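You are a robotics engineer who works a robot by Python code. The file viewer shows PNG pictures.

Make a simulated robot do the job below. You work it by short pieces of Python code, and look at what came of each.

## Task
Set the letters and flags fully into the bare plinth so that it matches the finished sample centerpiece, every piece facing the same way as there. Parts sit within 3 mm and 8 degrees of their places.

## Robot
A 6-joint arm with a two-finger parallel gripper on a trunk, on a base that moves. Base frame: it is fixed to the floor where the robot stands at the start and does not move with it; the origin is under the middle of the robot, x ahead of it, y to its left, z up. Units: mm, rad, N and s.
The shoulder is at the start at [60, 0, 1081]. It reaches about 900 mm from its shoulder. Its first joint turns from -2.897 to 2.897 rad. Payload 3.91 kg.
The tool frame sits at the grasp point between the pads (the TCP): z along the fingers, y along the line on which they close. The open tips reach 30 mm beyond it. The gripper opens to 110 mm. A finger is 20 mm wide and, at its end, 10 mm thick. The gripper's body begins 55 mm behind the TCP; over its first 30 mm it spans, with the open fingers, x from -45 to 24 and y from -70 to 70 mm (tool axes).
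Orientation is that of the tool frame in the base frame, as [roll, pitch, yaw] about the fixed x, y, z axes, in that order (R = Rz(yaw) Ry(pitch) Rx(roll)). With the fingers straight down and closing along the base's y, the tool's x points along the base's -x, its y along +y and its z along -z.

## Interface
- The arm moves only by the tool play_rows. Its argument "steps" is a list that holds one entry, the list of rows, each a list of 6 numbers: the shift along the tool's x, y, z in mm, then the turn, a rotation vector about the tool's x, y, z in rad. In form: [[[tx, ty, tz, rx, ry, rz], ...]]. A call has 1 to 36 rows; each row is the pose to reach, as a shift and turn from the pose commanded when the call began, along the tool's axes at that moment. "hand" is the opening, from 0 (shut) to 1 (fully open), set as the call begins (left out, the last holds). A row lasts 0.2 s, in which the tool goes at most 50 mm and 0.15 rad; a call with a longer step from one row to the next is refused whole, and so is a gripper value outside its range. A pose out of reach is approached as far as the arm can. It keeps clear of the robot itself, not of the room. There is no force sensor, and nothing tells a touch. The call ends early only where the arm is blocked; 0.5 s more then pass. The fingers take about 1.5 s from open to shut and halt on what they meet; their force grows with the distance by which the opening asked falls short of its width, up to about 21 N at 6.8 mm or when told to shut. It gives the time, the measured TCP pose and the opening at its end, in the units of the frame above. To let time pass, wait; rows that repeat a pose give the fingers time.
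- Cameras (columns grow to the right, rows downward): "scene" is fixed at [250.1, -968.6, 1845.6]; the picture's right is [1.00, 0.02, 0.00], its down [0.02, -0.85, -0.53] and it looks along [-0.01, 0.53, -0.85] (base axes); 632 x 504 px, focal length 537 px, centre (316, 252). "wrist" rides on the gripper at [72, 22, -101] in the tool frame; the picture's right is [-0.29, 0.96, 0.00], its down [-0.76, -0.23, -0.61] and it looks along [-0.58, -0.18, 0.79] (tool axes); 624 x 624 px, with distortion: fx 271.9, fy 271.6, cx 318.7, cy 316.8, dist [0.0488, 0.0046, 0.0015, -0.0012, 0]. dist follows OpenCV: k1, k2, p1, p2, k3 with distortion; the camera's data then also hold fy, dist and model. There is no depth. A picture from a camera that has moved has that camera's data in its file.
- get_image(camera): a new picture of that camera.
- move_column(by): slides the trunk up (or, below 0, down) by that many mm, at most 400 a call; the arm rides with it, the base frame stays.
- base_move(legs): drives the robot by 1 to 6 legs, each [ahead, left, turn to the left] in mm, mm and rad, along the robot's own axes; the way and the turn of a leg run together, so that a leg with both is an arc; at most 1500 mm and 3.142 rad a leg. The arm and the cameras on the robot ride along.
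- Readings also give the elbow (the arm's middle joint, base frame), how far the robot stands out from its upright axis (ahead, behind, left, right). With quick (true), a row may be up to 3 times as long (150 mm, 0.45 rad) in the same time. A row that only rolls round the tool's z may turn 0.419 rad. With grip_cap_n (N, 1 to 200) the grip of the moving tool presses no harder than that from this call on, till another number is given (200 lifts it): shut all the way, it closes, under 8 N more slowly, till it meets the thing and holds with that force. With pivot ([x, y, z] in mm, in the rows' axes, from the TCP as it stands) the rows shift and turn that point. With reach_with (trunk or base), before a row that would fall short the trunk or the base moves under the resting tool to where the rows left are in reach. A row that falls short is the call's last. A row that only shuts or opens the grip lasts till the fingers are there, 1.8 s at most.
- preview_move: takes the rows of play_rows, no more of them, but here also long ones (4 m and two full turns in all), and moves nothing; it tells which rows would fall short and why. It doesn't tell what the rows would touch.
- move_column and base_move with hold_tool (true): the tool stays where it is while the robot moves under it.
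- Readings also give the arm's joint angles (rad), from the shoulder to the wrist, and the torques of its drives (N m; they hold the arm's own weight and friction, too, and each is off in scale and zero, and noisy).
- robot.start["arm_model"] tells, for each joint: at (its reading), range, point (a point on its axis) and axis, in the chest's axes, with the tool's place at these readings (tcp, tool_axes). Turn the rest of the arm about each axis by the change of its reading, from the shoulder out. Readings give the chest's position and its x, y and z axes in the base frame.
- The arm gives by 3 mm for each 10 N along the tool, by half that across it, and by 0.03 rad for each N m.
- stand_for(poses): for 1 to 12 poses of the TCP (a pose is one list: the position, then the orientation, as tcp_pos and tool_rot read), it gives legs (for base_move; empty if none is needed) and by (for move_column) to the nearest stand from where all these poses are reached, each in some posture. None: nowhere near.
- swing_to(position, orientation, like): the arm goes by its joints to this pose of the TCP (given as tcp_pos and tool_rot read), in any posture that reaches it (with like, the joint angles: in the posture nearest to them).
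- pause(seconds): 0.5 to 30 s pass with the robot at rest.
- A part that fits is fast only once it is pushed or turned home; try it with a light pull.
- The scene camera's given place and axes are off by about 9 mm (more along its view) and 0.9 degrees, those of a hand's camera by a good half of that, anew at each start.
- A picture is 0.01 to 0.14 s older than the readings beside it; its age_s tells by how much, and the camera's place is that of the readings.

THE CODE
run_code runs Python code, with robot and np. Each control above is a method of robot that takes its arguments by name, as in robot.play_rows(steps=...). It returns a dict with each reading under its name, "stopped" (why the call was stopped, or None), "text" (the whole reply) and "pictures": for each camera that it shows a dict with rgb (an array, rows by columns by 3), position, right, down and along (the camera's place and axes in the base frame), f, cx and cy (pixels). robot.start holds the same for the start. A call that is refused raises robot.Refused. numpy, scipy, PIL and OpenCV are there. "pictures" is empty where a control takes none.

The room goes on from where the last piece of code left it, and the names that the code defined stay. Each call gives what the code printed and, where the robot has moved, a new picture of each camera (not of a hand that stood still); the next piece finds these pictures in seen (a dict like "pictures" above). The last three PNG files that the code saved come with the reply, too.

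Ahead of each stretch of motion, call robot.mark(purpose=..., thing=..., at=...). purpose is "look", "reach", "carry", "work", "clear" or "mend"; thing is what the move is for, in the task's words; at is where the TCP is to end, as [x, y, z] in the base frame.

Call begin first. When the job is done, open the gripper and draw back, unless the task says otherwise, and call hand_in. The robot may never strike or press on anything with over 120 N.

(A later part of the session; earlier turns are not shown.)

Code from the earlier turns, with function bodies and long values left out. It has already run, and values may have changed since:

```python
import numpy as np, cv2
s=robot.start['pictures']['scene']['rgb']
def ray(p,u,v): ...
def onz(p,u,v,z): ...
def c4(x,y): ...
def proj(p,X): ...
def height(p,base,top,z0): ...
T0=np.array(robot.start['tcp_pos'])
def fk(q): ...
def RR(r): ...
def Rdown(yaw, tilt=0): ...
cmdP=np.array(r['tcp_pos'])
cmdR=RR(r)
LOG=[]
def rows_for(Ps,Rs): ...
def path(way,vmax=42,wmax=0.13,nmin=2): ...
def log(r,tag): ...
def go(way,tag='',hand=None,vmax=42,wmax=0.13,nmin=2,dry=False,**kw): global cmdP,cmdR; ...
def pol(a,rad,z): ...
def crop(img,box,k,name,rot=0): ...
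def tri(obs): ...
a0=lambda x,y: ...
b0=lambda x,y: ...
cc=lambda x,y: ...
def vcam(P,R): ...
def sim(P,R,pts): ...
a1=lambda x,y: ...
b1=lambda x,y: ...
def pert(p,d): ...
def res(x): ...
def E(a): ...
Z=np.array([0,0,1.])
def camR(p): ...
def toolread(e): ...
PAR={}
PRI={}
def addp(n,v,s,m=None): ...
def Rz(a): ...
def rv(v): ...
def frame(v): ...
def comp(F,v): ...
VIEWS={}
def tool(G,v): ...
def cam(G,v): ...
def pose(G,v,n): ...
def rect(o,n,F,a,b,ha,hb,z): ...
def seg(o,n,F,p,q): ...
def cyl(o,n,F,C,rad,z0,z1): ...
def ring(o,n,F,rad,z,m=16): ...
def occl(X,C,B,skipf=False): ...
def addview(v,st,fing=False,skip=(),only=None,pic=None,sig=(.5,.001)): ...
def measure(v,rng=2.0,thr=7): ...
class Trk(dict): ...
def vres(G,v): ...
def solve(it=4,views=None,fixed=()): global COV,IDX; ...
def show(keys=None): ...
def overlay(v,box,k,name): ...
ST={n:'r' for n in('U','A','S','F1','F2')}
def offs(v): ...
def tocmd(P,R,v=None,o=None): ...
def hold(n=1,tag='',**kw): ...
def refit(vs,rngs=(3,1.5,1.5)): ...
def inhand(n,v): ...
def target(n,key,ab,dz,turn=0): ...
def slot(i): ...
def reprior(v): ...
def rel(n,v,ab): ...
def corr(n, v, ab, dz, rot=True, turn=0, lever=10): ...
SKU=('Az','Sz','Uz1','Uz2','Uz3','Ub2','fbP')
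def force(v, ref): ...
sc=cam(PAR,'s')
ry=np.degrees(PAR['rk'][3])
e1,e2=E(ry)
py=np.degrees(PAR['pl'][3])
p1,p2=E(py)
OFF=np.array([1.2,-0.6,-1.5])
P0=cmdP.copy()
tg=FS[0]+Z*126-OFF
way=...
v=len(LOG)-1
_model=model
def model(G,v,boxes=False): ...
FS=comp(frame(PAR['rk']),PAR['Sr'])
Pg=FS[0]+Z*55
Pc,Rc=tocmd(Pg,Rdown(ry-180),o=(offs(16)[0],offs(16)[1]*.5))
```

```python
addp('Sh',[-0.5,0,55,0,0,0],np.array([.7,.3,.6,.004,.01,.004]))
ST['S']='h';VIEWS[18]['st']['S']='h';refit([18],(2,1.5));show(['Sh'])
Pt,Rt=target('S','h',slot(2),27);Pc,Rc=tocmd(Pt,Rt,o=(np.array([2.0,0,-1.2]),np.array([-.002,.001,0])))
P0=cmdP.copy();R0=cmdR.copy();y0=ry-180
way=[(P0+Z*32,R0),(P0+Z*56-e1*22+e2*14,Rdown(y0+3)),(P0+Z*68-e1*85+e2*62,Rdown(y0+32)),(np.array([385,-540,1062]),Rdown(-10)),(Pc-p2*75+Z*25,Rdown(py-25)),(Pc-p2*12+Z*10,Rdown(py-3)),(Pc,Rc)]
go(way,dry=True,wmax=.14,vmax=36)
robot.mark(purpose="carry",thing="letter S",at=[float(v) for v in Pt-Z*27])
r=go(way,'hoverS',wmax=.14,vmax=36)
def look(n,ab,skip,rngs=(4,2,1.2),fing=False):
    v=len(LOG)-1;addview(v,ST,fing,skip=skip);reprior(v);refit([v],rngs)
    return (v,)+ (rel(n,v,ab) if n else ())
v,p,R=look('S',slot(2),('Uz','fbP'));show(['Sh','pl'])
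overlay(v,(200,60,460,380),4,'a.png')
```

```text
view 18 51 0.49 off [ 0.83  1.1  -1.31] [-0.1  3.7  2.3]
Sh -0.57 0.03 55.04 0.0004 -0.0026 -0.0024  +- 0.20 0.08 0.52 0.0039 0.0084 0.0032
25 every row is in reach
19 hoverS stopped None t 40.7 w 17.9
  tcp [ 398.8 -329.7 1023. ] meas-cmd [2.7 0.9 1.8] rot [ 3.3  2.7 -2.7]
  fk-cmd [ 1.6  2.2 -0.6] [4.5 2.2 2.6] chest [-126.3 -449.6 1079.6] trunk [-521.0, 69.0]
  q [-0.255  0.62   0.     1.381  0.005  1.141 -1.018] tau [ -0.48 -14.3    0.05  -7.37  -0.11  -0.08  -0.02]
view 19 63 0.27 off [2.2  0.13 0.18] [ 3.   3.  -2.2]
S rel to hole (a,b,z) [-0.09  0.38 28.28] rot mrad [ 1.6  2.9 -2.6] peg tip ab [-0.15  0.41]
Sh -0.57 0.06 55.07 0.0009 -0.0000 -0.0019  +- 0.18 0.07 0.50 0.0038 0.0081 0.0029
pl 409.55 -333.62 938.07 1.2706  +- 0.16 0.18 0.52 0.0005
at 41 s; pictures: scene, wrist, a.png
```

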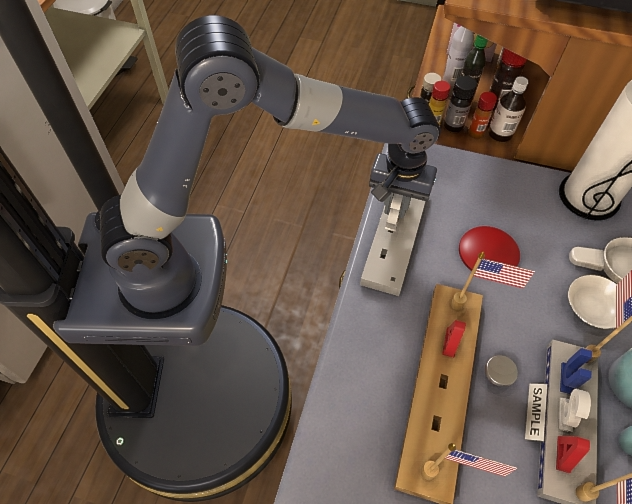

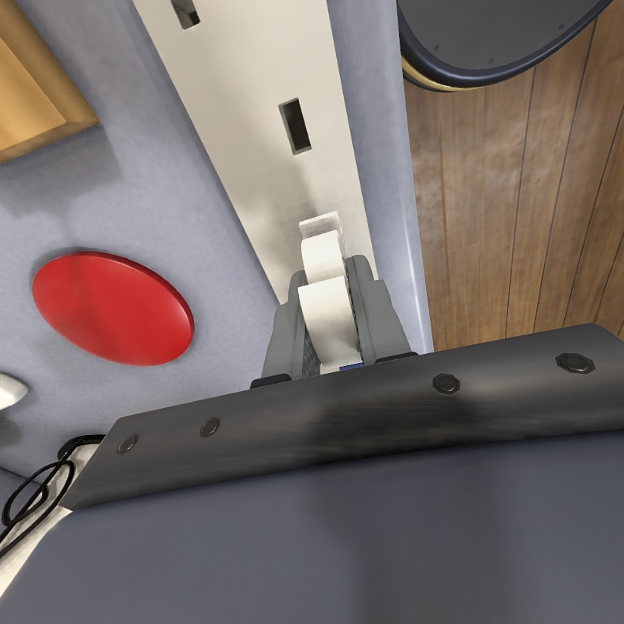

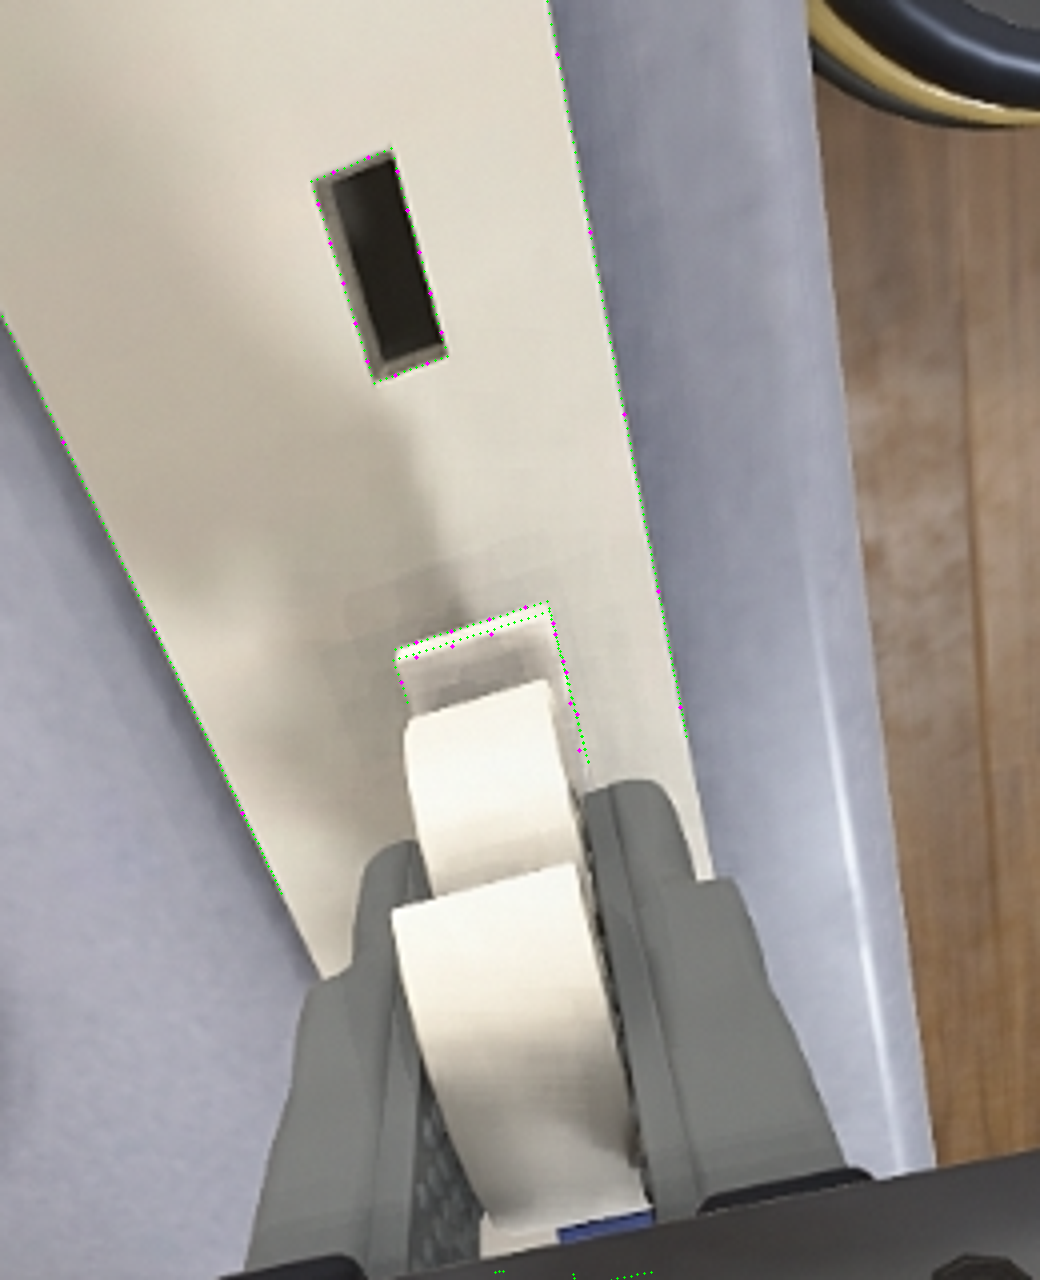

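```python
G=frame(PAR['pl'])
r=go([(cmdP+G[1]@np.array([-0.2,-0.1,-16]),cmdR)],'inS',nmin=4)
v,p,R=look('S',slot(2),('Uz','fbP'),(5,2,1.2));force(v,19)
```

```text
20 inS stopped None t 41.9 w 17.9
  tcp [ 398.3 -330.8 1005.1] meas-cmd [ 2.4 -0.2 -0.1] rot [ 7.4  2.4 -2.7]
  fk-cmd [ 1.5  1.5 -1. ] [6.6 0.7 2.5] chest [-126.3 -449.5 1079.6] trunk [-521.0, 69.0]
  q [-0.253  0.641  0.     1.403  0.007  1.096 -1.021] tau [ -0.16 -13.99  -0.09  -6.93  -0.34   0.08  -0.03]
view 20 58 0.23 off [ 2.12 -0.58 -0.15] [ 6.1  2.3 -2.1]
S rel to hole (a,b,z) [-0.17 -0.31 11.91] rot mrad [ 1.9  2.5 -2.1] peg tip ab [-0.22 -0.27]
force [0.6 0.9 0.5]
at 42 s; pictures: scene, wrist
```

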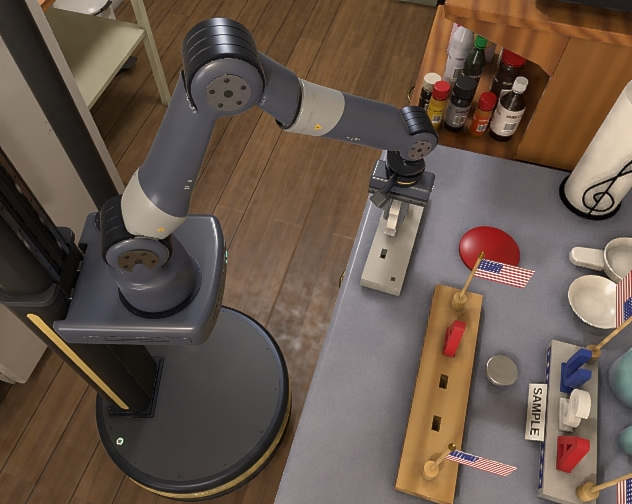

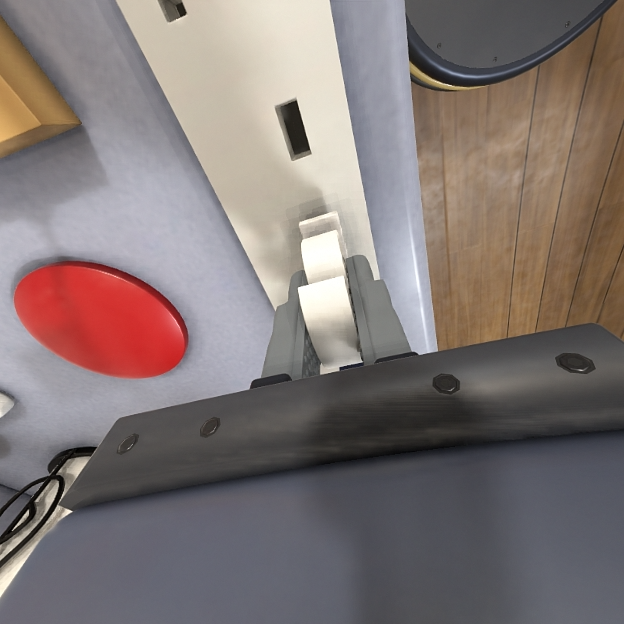

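```python
robot.mark(purpose="work",thing="letter S",at=[float(x) for x in Pt-Z*27])
r=go([(cmdP+G[1]@np.array([0.1,0.3,-16.5]),cmdR)],'homeS',nmin=4)
v,p,R=look('S',slot(2),('Uz','fbP'),(5,2,1.2));force(v,19)
a=np.hstack([LOG[i]['pic']['rgb'][200:385,280:380] for i in(18,19,20,21)]);crop(a,(0,0,400,185),4,'a.png')
```

```text
21 homeS stopped None t 42.9 w 17.9
  tcp [ 398.2 -330.9  992. ] meas-cmd [ 2.1 -0.6  3.3] rot [ 2.4 -0.2 -0.7]
  fk-cmd [2.3 1.5 3.7] [ 2.5 -1.4  1.7] chest [-127.6 -450.8 1080. ] trunk [-521.0, 69.0]
  q [-0.255  0.661  0.     1.412  0.002  1.066 -1.016] tau [-0.41 -9.21  0.03 -3.72 -0.33 -0.18 -0.01]
view 21 52 0.27 off [ 1.78 -0.19  4.5 ] [ 1.5  0.1 -1.8]
S rel to hole (a,b,z) [-0.28  0.15 -0.09] rot mrad [ 4.  -1.3 -2.2] peg tip ab [-0.25  0.23]
force [ 1.1  0.6 10.6]
at 43 s; pictures: scene, wrist, a.png
```

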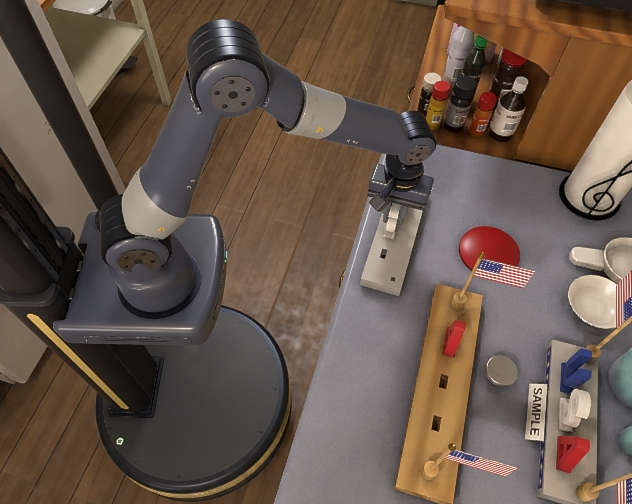

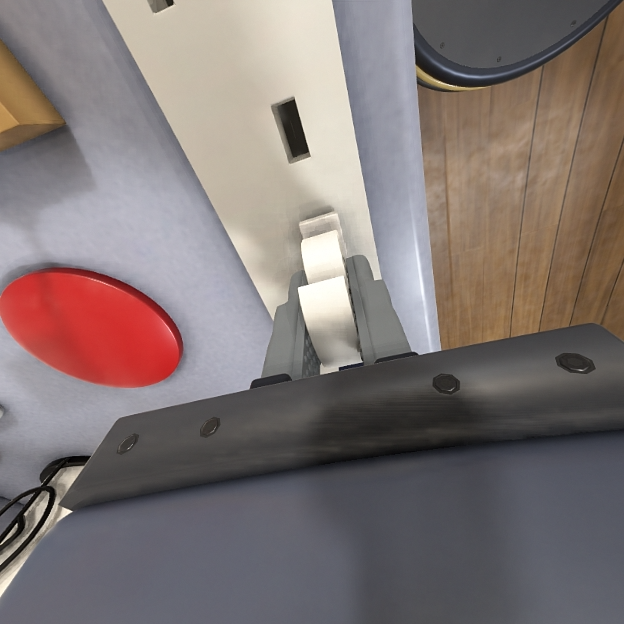

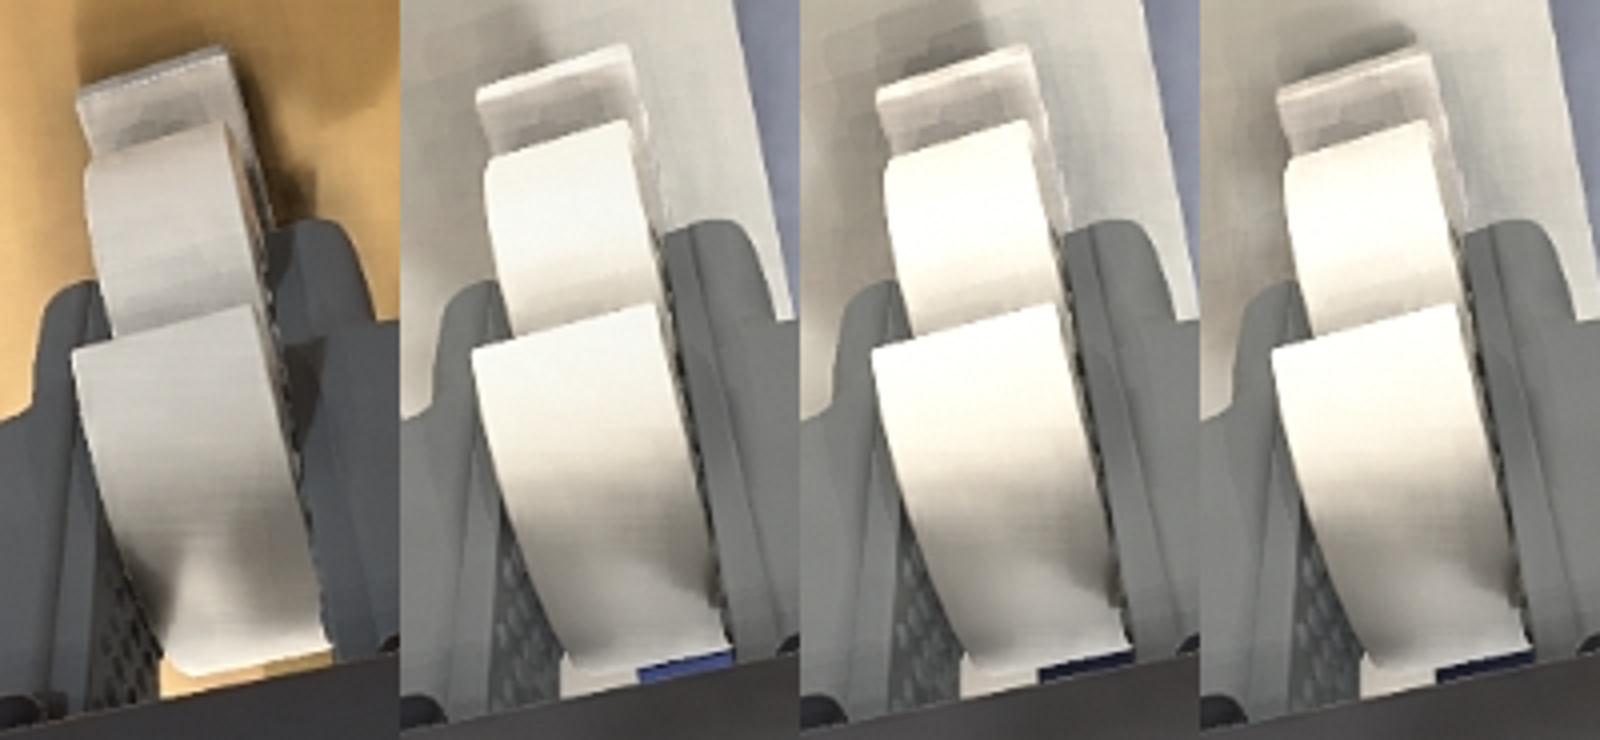

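```python
robot.mark(purpose="clear",thing="letter S",at=[float(x) for x in cmdP+Z*80])
r=go([(cmdP+Z*4,cmdR)],'openS',hand=0.40,nmin=3)
addp('Sp',[slot(2)[0],0,0,0,0,0],np.array([.3,.3,.15,.003,.003,.015]));ST['S']='p'
FA=comp(frame(PAR['rk']),PAR['Ar']);OFF=np.array([1.2,-0.6,-1.5])
P0=cmdP.copy();tg=FA[0]+Z*124-OFF;Ry=Rdown(ry)
way=[(P0+Z*40,cmdR),(P0+Z*76-p2*12,cmdR),(tg-e1*140+e2*110+Z*18,Ry),(tg-e1*95+e2*10+Z*16,Ry),(tg-e1*20-e2*3+Z*8,Ry),(tg,Ry)]
print(path(way,40)[0].round(),r['width'])
robot.mark(purpose="reach",thing="letter A",at=[float(x) for x in FA[0]+Z*55])
r=go(way,'aboveA',vmax=40)
v,=look(None,None,('Uz','fbP'),(4,2,1.2),True);show(['Ar','rs','F1r'])
overlay(v,(200,0,460,380),4,'a.png')
```

```text
22 openS stopped None t 43.7 w 43.9
  tcp [ 398.  -332.1  991.7] meas-cmd [ 1.9 -1.8 -1. ] rot [ 0.5  0.4 -0.7]
  fk-cmd [ 1.1  0.8 -1.5] [ 0.6 -0.9  0.7] chest [-125.7 -450.5 1079.7] trunk [-521.0, 69.0]
  q [-0.255  0.66   0.     1.417  0.     1.063 -1.014] tau [ -0.58 -14.88  -0.09  -7.02   0.    -0.05  -0.05]
[[ 396. -330. 1011.]
 [ 396. -332. 1044.]
 [ 391. -349. 1072.]
 [ 386. -388. 1078.]
 [ 383. -434. 1081.]
 [ 385. -477. 1081.]
 [ 392. -520. 1080.]
 [ 403. -550. 1079.]
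 [ 439. -570. 1075.]
 [ 472. -578. 1070.]
 [ 489. -580. 1063.]] 43.9
23 aboveA stopped None t 47.0 w 43.9
  tcp [ 489.7 -579.7 1059.1] meas-cmd [ 1.1  0.5 -3.8] rot [ 3.7 -1.6 -6.7]
  fk-cmd [ 2.2  1.8 -4.8] [ 2.4 -1.4 -2.8] chest [-125.4 -451.  1079.7] trunk [-521.0, 69.0]
  q [ 0.227  0.819  0.     0.923  0.003  1.398 -1.527] tau [ -0.64 -18.05   0.15  -7.68  -0.1   -0.16  -0.02]
view 23 134 0.4 off [ 2.01 -0.2  -4.36] [ 1.8 -1.8 -5.6]
Ar 0.02 73.25 -0.44 -0.0001 -0.0017 0.0006  +- 0.06 3.70 0.28 0.0040 0.0039 0.0027
rs 6.63 12.60 75.00 154.50 6.00  +- 0.0154 0.0215 1.00 1.00 1.50
F1r 0.07 154.80 0.19 -0.0002 0.0011 -0.0029  +- 0.11 0.18 0.18 0.0018 0.0019 0.0297
at 47 s; pictures: scene, wrist, a.png
```

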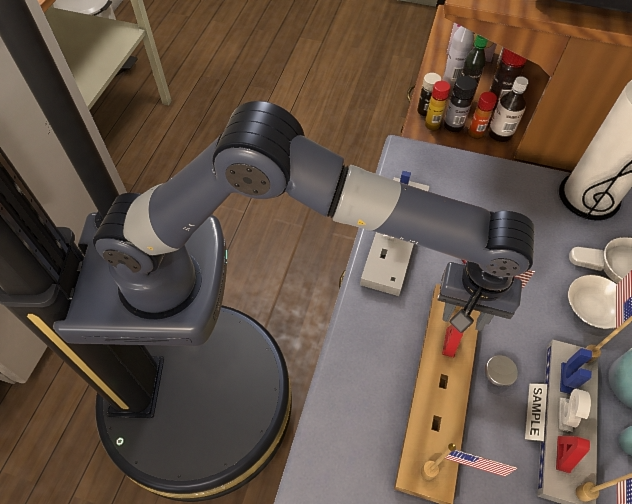

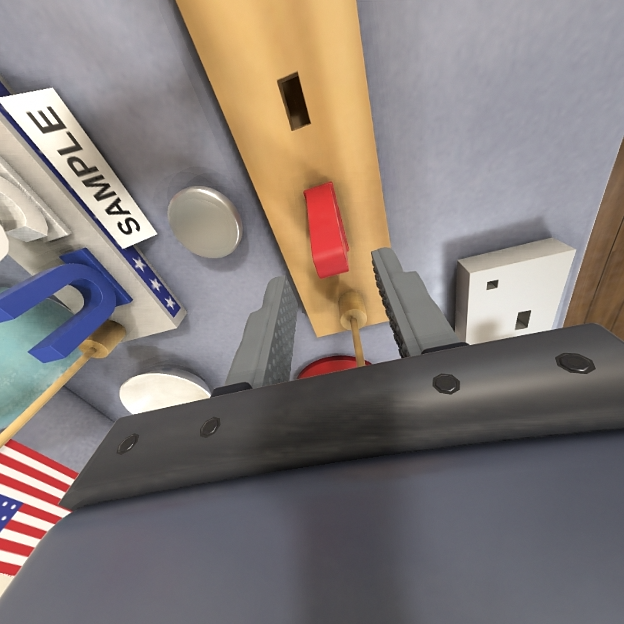

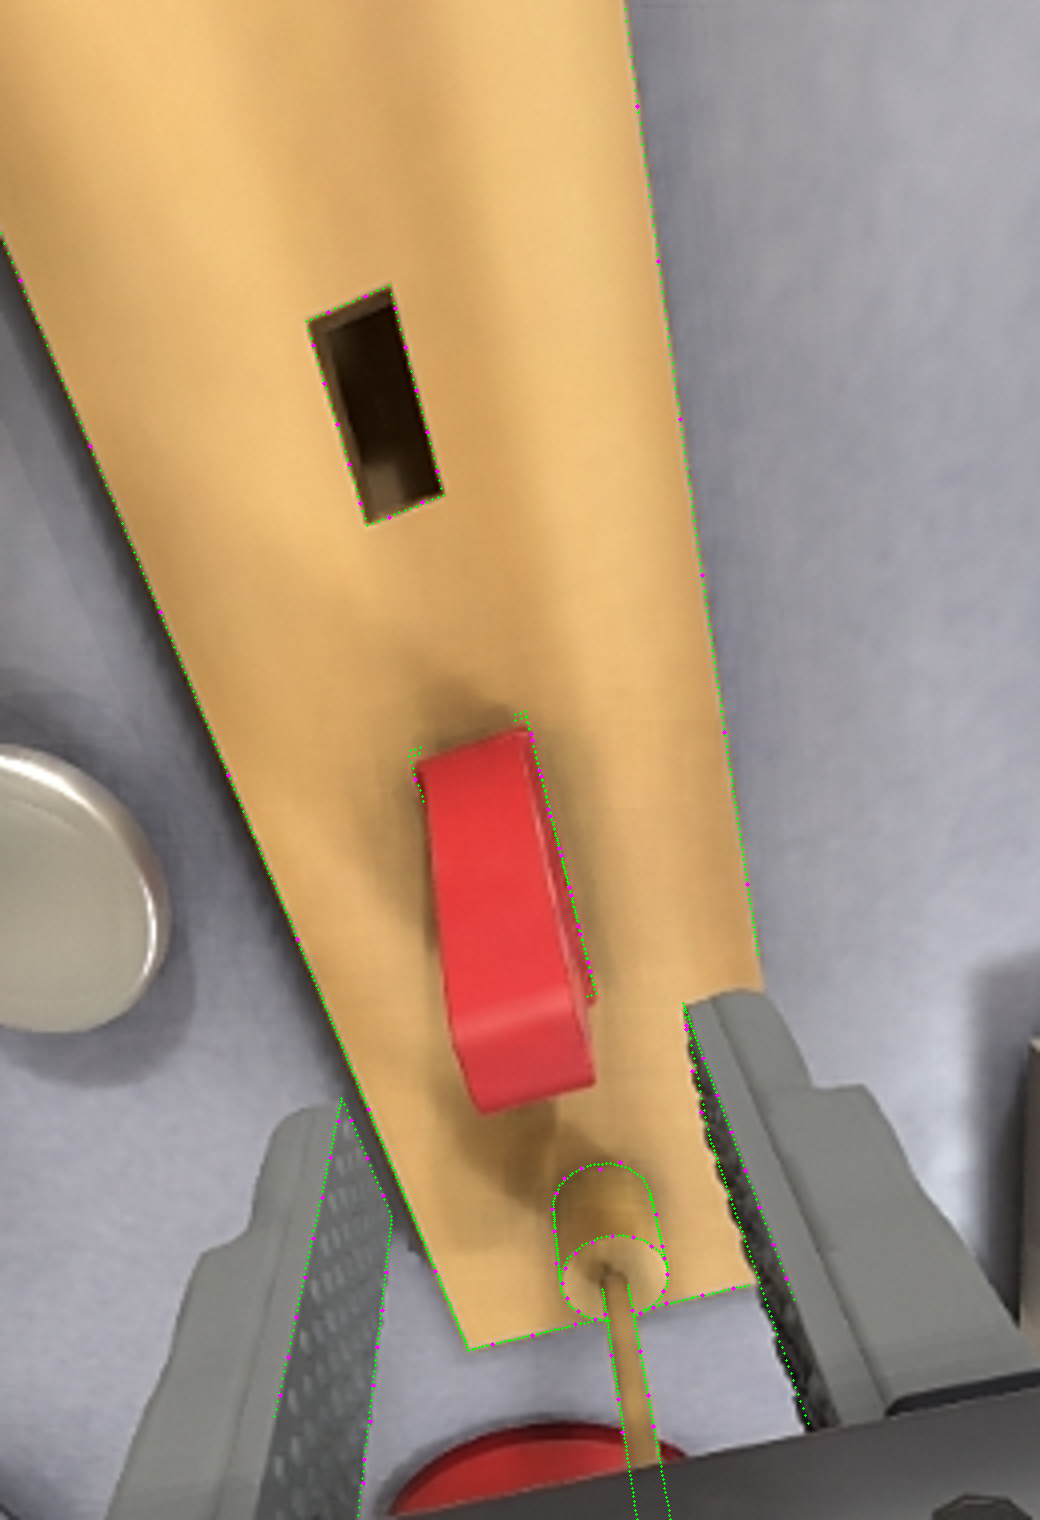

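```python
_model2=model
def model(G,v,boxes=False):
    out=_model2(G,v,boxes)
    if boxes:
        B=out[1]
        for i,b in enumerate(B):
            if not np.isscalar(b[1]) and any(abs(b[2][1]-(27-4*k))<1e-9 and abs(b[2][2]-G['ld'][6]*(k+1)/5)<1e-9 for k in range(5)):
                B[i]=(b[0],(b[1][0],b[1][1]+4,0),(b[2][0],b[2][1]-4,b[2][2]))
    return out
addp('Ar',[0,75,0,0,0,0],np.array([1,1.5,.15,.003,.003,.02]))
refit([0,1,23],(2,1.2));show(['Ar'])
FA=comp(frame(PAR['rk']),PAR['Ar']);Pg=FA[0]+Z*55
Pc,Rc=tocmd(Pg,Rdown(ry),o=(np.array([1.5,-.3,-2.5]),offs(23)[1]*.6))
r=go([(Pc,Rc)],'atA',vmax=28)
r=hold(1,'gripA',hand=0.0)
addview(24,ST,True,skip=('Uz','fbP'));reprior(24);refit([24],(3,2,1.2));h=inhand('A',24);print(h.round(3))
addp('Ah',[h[0],0,h[2],0,0,0],np.array([.7,.3,.7,.004,.01,.004]));ST['A']='h'
v,=look(None,None,('Uz',),(3,2,1.2));show(['Ah']);F=pose(PAR,v,'A');G=frame(PAR['rk']);print(G[1].T@(F[0]-G[0]))
overlay(v,(200,60,460,380),4,'a.png')
```

```text
view 0 192 0.44 off [ 2.83 -1.33 -3.  ] [ 1.3 -1.2 -5.2]
view 1 236 0.41 off [ 2.07 -0.52 -1.74] [4.9 1.  1.6]
view 23 141 0.39 off [ 2.02 -0.2  -4.33] [ 1.8 -1.8 -5.6]
Ar 0.02 74.99 0.05 0.0005 -0.0003 -0.0001  +- 0.05 0.13 0.14 0.0030 0.0030 0.0026
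24 atA stopped None t 48.0 w 43.9
  tcp [ 490.5 -580.3  993. ] meas-cmd [ 2.2  1.3 -2.4] rot [ 3.7  0.9 -0.1]
  fk-cmd [ 1.3  3.4 -3.4] [ 3.9 -0.5  4.4] chest [-126.  -450.2 1079.7] trunk [-521.0, 69.0]
  q [ 0.227  0.883  0.     1.016  0.003  1.243 -1.538] tau [-8.100e-01 -1.857e+01 -2.100e-01 -7.130e+00 -1.000e-01 -1.500e-01
 -1.000e-02]
25 gripA stopped None t 49.0 w 18.2
  tcp [ 489.3 -581.   992.1] meas-cmd [ 1.   0.6 -3.3] rot [ 3.7  0.9 -0.1]
  fk-cmd [ 2.   3.1 -2.3] [ 2.7 -1.3  2.7] chest [-126.1 -450.2 1079.6] trunk [-521.0, 69.0]
  q [ 0.227  0.883  0.     1.012  0.002  1.246 -1.536] tau [ -0.56 -18.31  -0.03  -7.07  -0.02  -0.15  -0.05]
view 24 104 0.36 off [ 1.43  0.81 -2.91] [ 2.8  0.2 -0.2]
[ 9.8200e-01 -5.4400e-01  5.4612e+01  3.0000e-03  0.0000e+00  0.0000e+00]
view 25 65 0.28 off [ 1.43  0.98 -2.05] [ 2.3  0.2 -0.6]
Ah 1.18 0.06 54.65 0.0009 -0.0078 -0.0005  +- 0.18 0.07 0.54 0.0039 0.0092 0.0031
[-0.57384418 75.05586997  0.89646287]
at 49 s; pictures: scene, wrist, a.png
```

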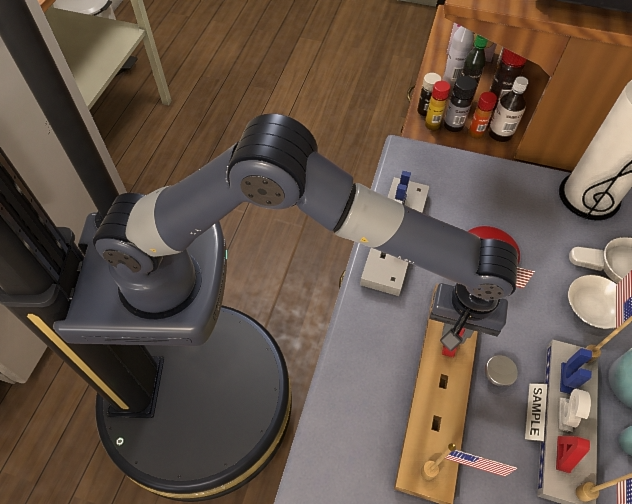

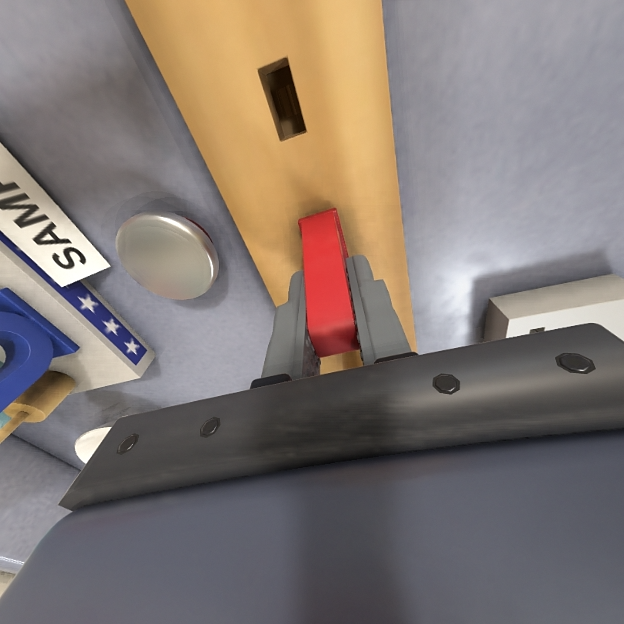

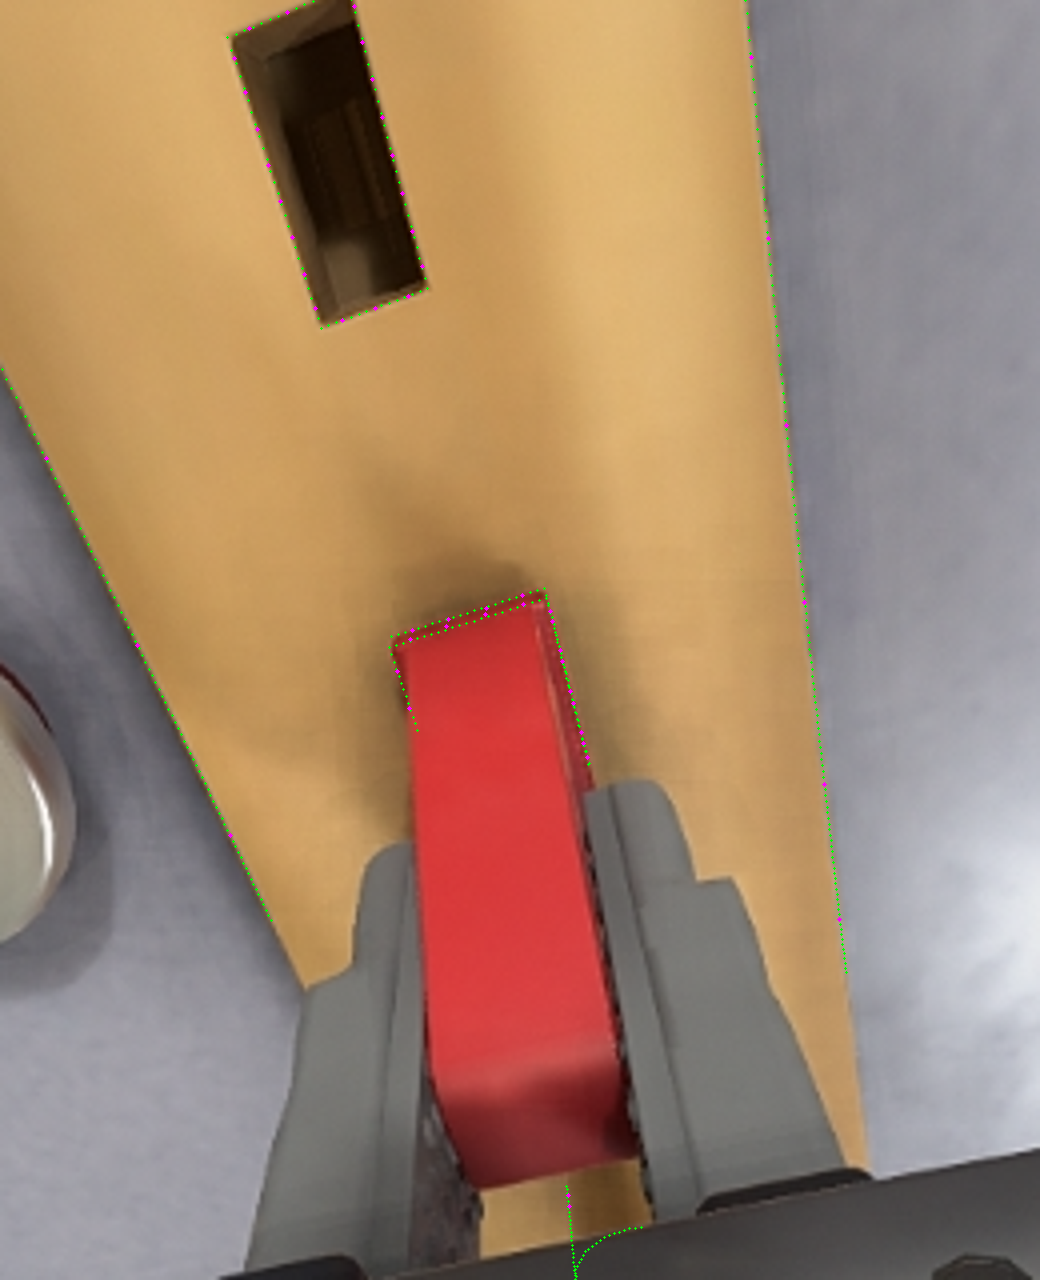

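```python
PAR['Ah'][4]=0;PRI['Ah'][1][4]=.003
Pt,Rt=target('A','h',slot(3),27);Pc,Rc=tocmd(Pt,Rt,o=(np.array([2.0,0,-1.0]),np.array([.002,.002,-.001])))
P0=cmdP.copy();R0=cmdR.copy()
way=[(P0+Z*32,R0),(P0+Z*50-e1*28,R0),(P0+Z*56-e1*110+e2*14,R0),(Pc-p2*70+Z*18,Rc),(Pc-p2*10+Z*7,Rc),(Pc,Rc)]
print(path(way,32)[0].round())
robot.mark(purpose="carry",thing="letter A",at=[float(x) for x in Pt-Z*27])
r=go(way,'hoverA',vmax=32)
v,p,R=look('A',slot(3),('Uz','fbP','F1'));show(['Ah','pl'])
overlay(v,(120,20,460,380),3,'a.png')
```

```text
[[ 488. -582. 1012.]
 [ 485. -581. 1033.]
 [ 454. -572. 1046.]
 [ 422. -560. 1050.]
 [ 393. -545. 1051.]
 [ 375. -523. 1050.]
 [ 362. -491. 1045.]
 [ 356. -459. 1039.]
 [ 364. -427. 1034.]
 [ 373. -404. 1029.]
 [ 377. -392. 1021.]]
26 hoverA stopped None t 51.7 w 18.2
  tcp [ 377.7 -389.8 1021.1] meas-cmd [0.6 2.2 0.3] rot [ 0.6  4.2 -2.7]
  fk-cmd [ 1.2  2.6 -1.1] [1.1 5.3 0.7] chest [-126.5 -449.7 1079.6] trunk [-521.0, 69.0]
  q [-0.136  0.55   0.     1.497  0.     1.098 -1.136] tau [ -0.03 -13.68   0.06  -6.59   0.02  -0.16  -0.07]
view 26 58 0.24 off [ 1.57  0.94 -0.13] [ 0.9  4.4 -3.2]
A rel to hole (a,b,z) [-0.76  0.68 27.77] rot mrad [-0.9  0.9 -1.8] peg tip ab [-0.78  0.66]
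Ah 1.13 0.04 54.74 0.0021 -0.0008 -0.0008  +- 0.15 0.06 0.49 0.0037 0.0030 0.0026
pl 409.45 -333.50 938.21 1.2708  +- 0.13 0.17 0.44 0.0004
at 52 s; pictures: scene, wrist, a.png
```

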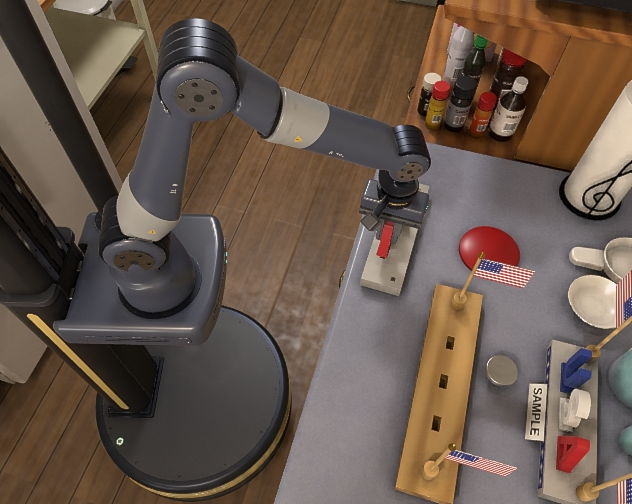

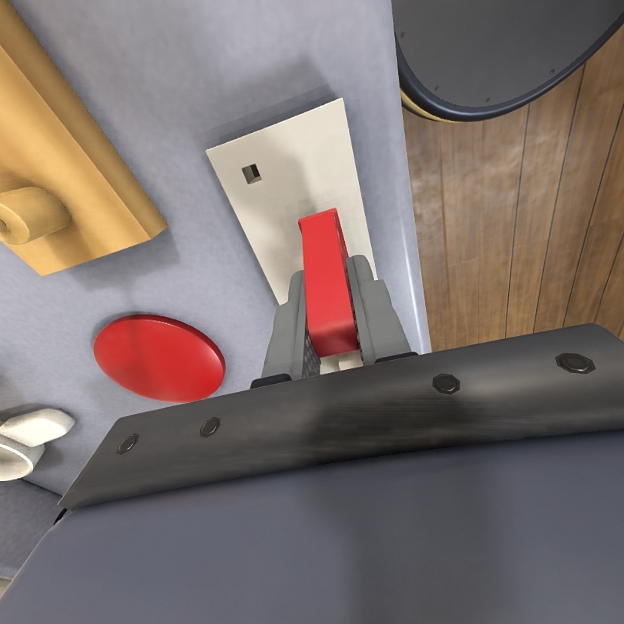

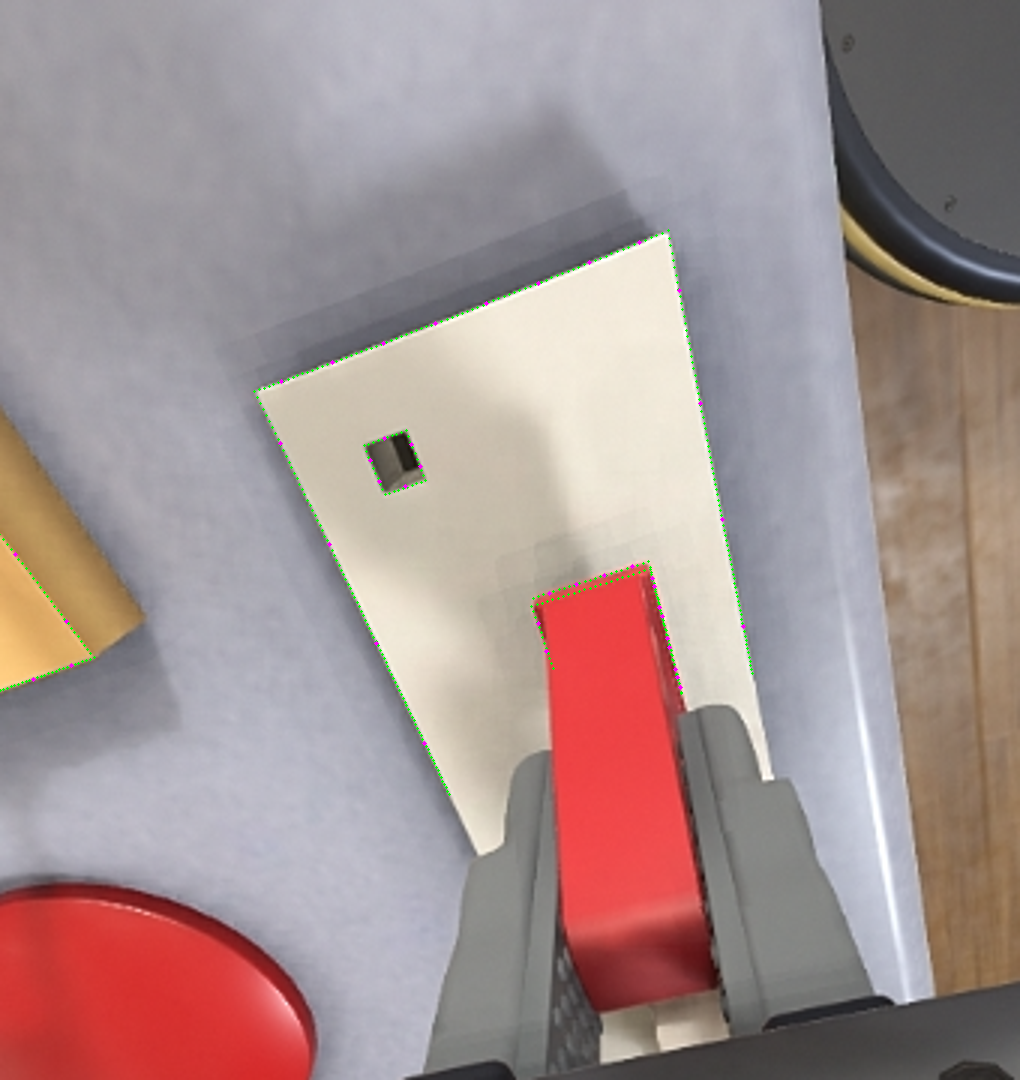

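```python
G=frame(PAR['pl'])
r=go([(cmdP+G[1]@np.array([0.45,-0.15,-5]),cmdR),(cmdP+G[1]@np.array([0.45,-0.15,-15.5]),cmdR)],'inA',nmin=4)
v,p,R=look('A',slot(3),('Uz','fbP','F1'),(5,2,1.2));force(v,26)
```

```text
27 inA stopped None t 53.5 w 18.2
  tcp [ 379.  -391.2 1004.8] meas-cmd [ 1.6  1.1 -0.5] rot [ 1.8  4.8 -3.7]
  fk-cmd [ 0.9  1.8 -0.3] [3.1 3.6 0.7] chest [-126.  -449.8 1081.3] trunk [-521.0, 69.0]
  q [-0.133  0.574  0.     1.517  0.002  1.052 -1.14 ] tau [  0.16 -12.84   0.13  -6.01  -0.22   0.05  -0.04]
view 27 58 0.2 off [ 1.35  0.18 -0.57] [ 2.4  3.7 -3. ]
A rel to hole (a,b,z) [-0.28 -0.15 11.8 ] rot mrad [ 0.7 -0.3 -1.4] peg tip ab [-0.27 -0.14]
force [0.4 0.6 1.7]
at 54 s; pictures: scene, wrist
```

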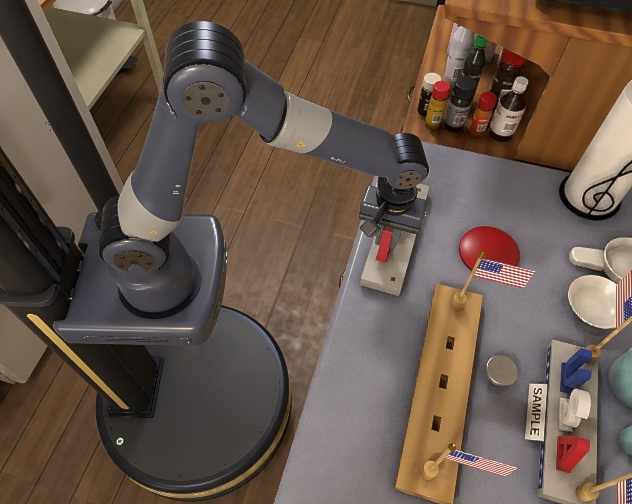

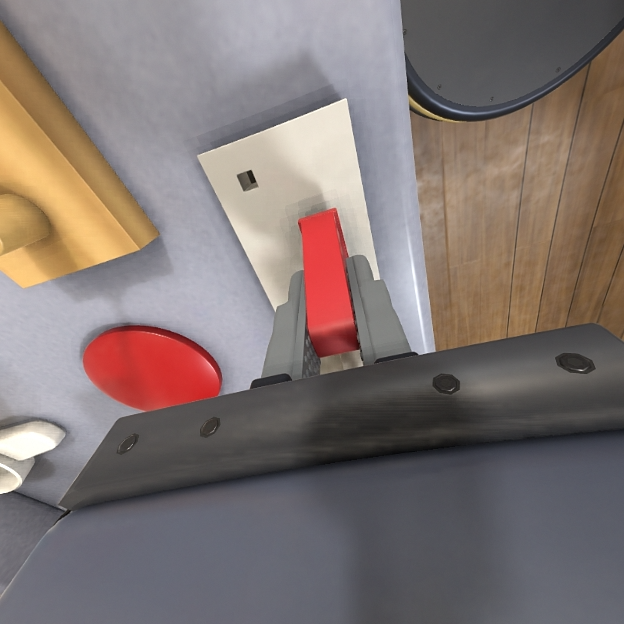

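```python
robot.mark(purpose="work",thing="letter A",at=[float(x) for x in Pt-Z*27])
r=go([(cmdP+G[1]@np.array([0.1,0.2,-16.0]),cmdR)],'homeA',nmin=4)
v,p,R=look('A',slot(3),('Uz','fbP','F1'),(5,2,1.2));force(v,26)
sc=cam(PAR,'s')
def onplane(c,q,F,ax):
    d=F[1].T@ray(c,*q);o=F[1].T@(c['position']-F[0]);return (o-d*o[ax]/d[ax]).round(1)
F=pose(PAR,'s','F1');print('F1',[onplane(sc,c4(*q),F,1) for q in[(575,436),(780,485),(738,552),(535,502),(567,421),(555,421),(579,421)]])
F=pose(PAR,'s','F2');print('F2',[onplane(sc,c4(*q),F,1) for q in[(455,1200),(710,1272),(664,1305),(420,1235),(448,1188)]])
show(['kd','F1r','F2r'])
crop(s,(465,240,545,300),12,'a.png');crop(LOG[1]['pic']['rgb'],(0,260,180,480),5,'b.png');crop(LOG[23]['pic']['rgb'],(0,300,200,600),4,'c.png')
```

```text
28 homeA stopped None t 54.5 w 18.2
  tcp [ 378.8 -391.8  993.9] meas-cmd [1.2 0.3 4.6] rot [ 3.8  1.1 -4.7]
  fk-cmd [1.9 2.  4.2] [ 4.4 -0.3  0.2] chest [-126.6 -449.4 1081.1] trunk [-521.0, 69.0]
  q [-0.133  0.593  0.     1.527  0.003  1.019 -1.14 ] tau [ 0.37 -7.9   0.01 -3.24 -0.45 -0.05 -0.04]
view 28 58 0.27 off [ 1.19 -0.08  4.12] [ 2.9  1.1 -4.2]
A rel to hole (a,b,z) [-0.12 -0.2   0.54] rot mrad [ 2.3 -3.7 -2.3] peg tip ab [-0.04 -0.15]
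force [-0.2  1.1 12.8]
F1 [array([  5.9,   0. , 167.9]), array([ 87.3,   0. , 168.5]), array([ 88.7,   0. , 113.4]), array([  3.5,   0. , 113.2]), array([  0.4,   0. , 176.8]), array([ -3.9,   0. , 174.9]), array([  4.6,   0. , 178.8])]
F2 [array([  4.8,   0. , 164.3]), array([ 87.5,   0. , 166.6]), array([ 89.2,   0. , 111.3]), array([  4.5,   0. , 109.2]), array([ -0. ,   0. , 175.5])]
kd 11.80 29.41 2.82  +- 0.03 0.14 0.03
F1r 0.10 154.92 0.13 0.0007 0.0011 -0.0019  +- 0.09 0.17 0.17 0.0017 0.0017 0.0297
F2r 0.22 -155.02 0.40 -0.0007 0.0006 0.0053  +- 0.08 0.16 0.16 0.0020 0.0014 0.0296
at 55 s; pictures: scene, wrist, a.png, b.png, c.png
```

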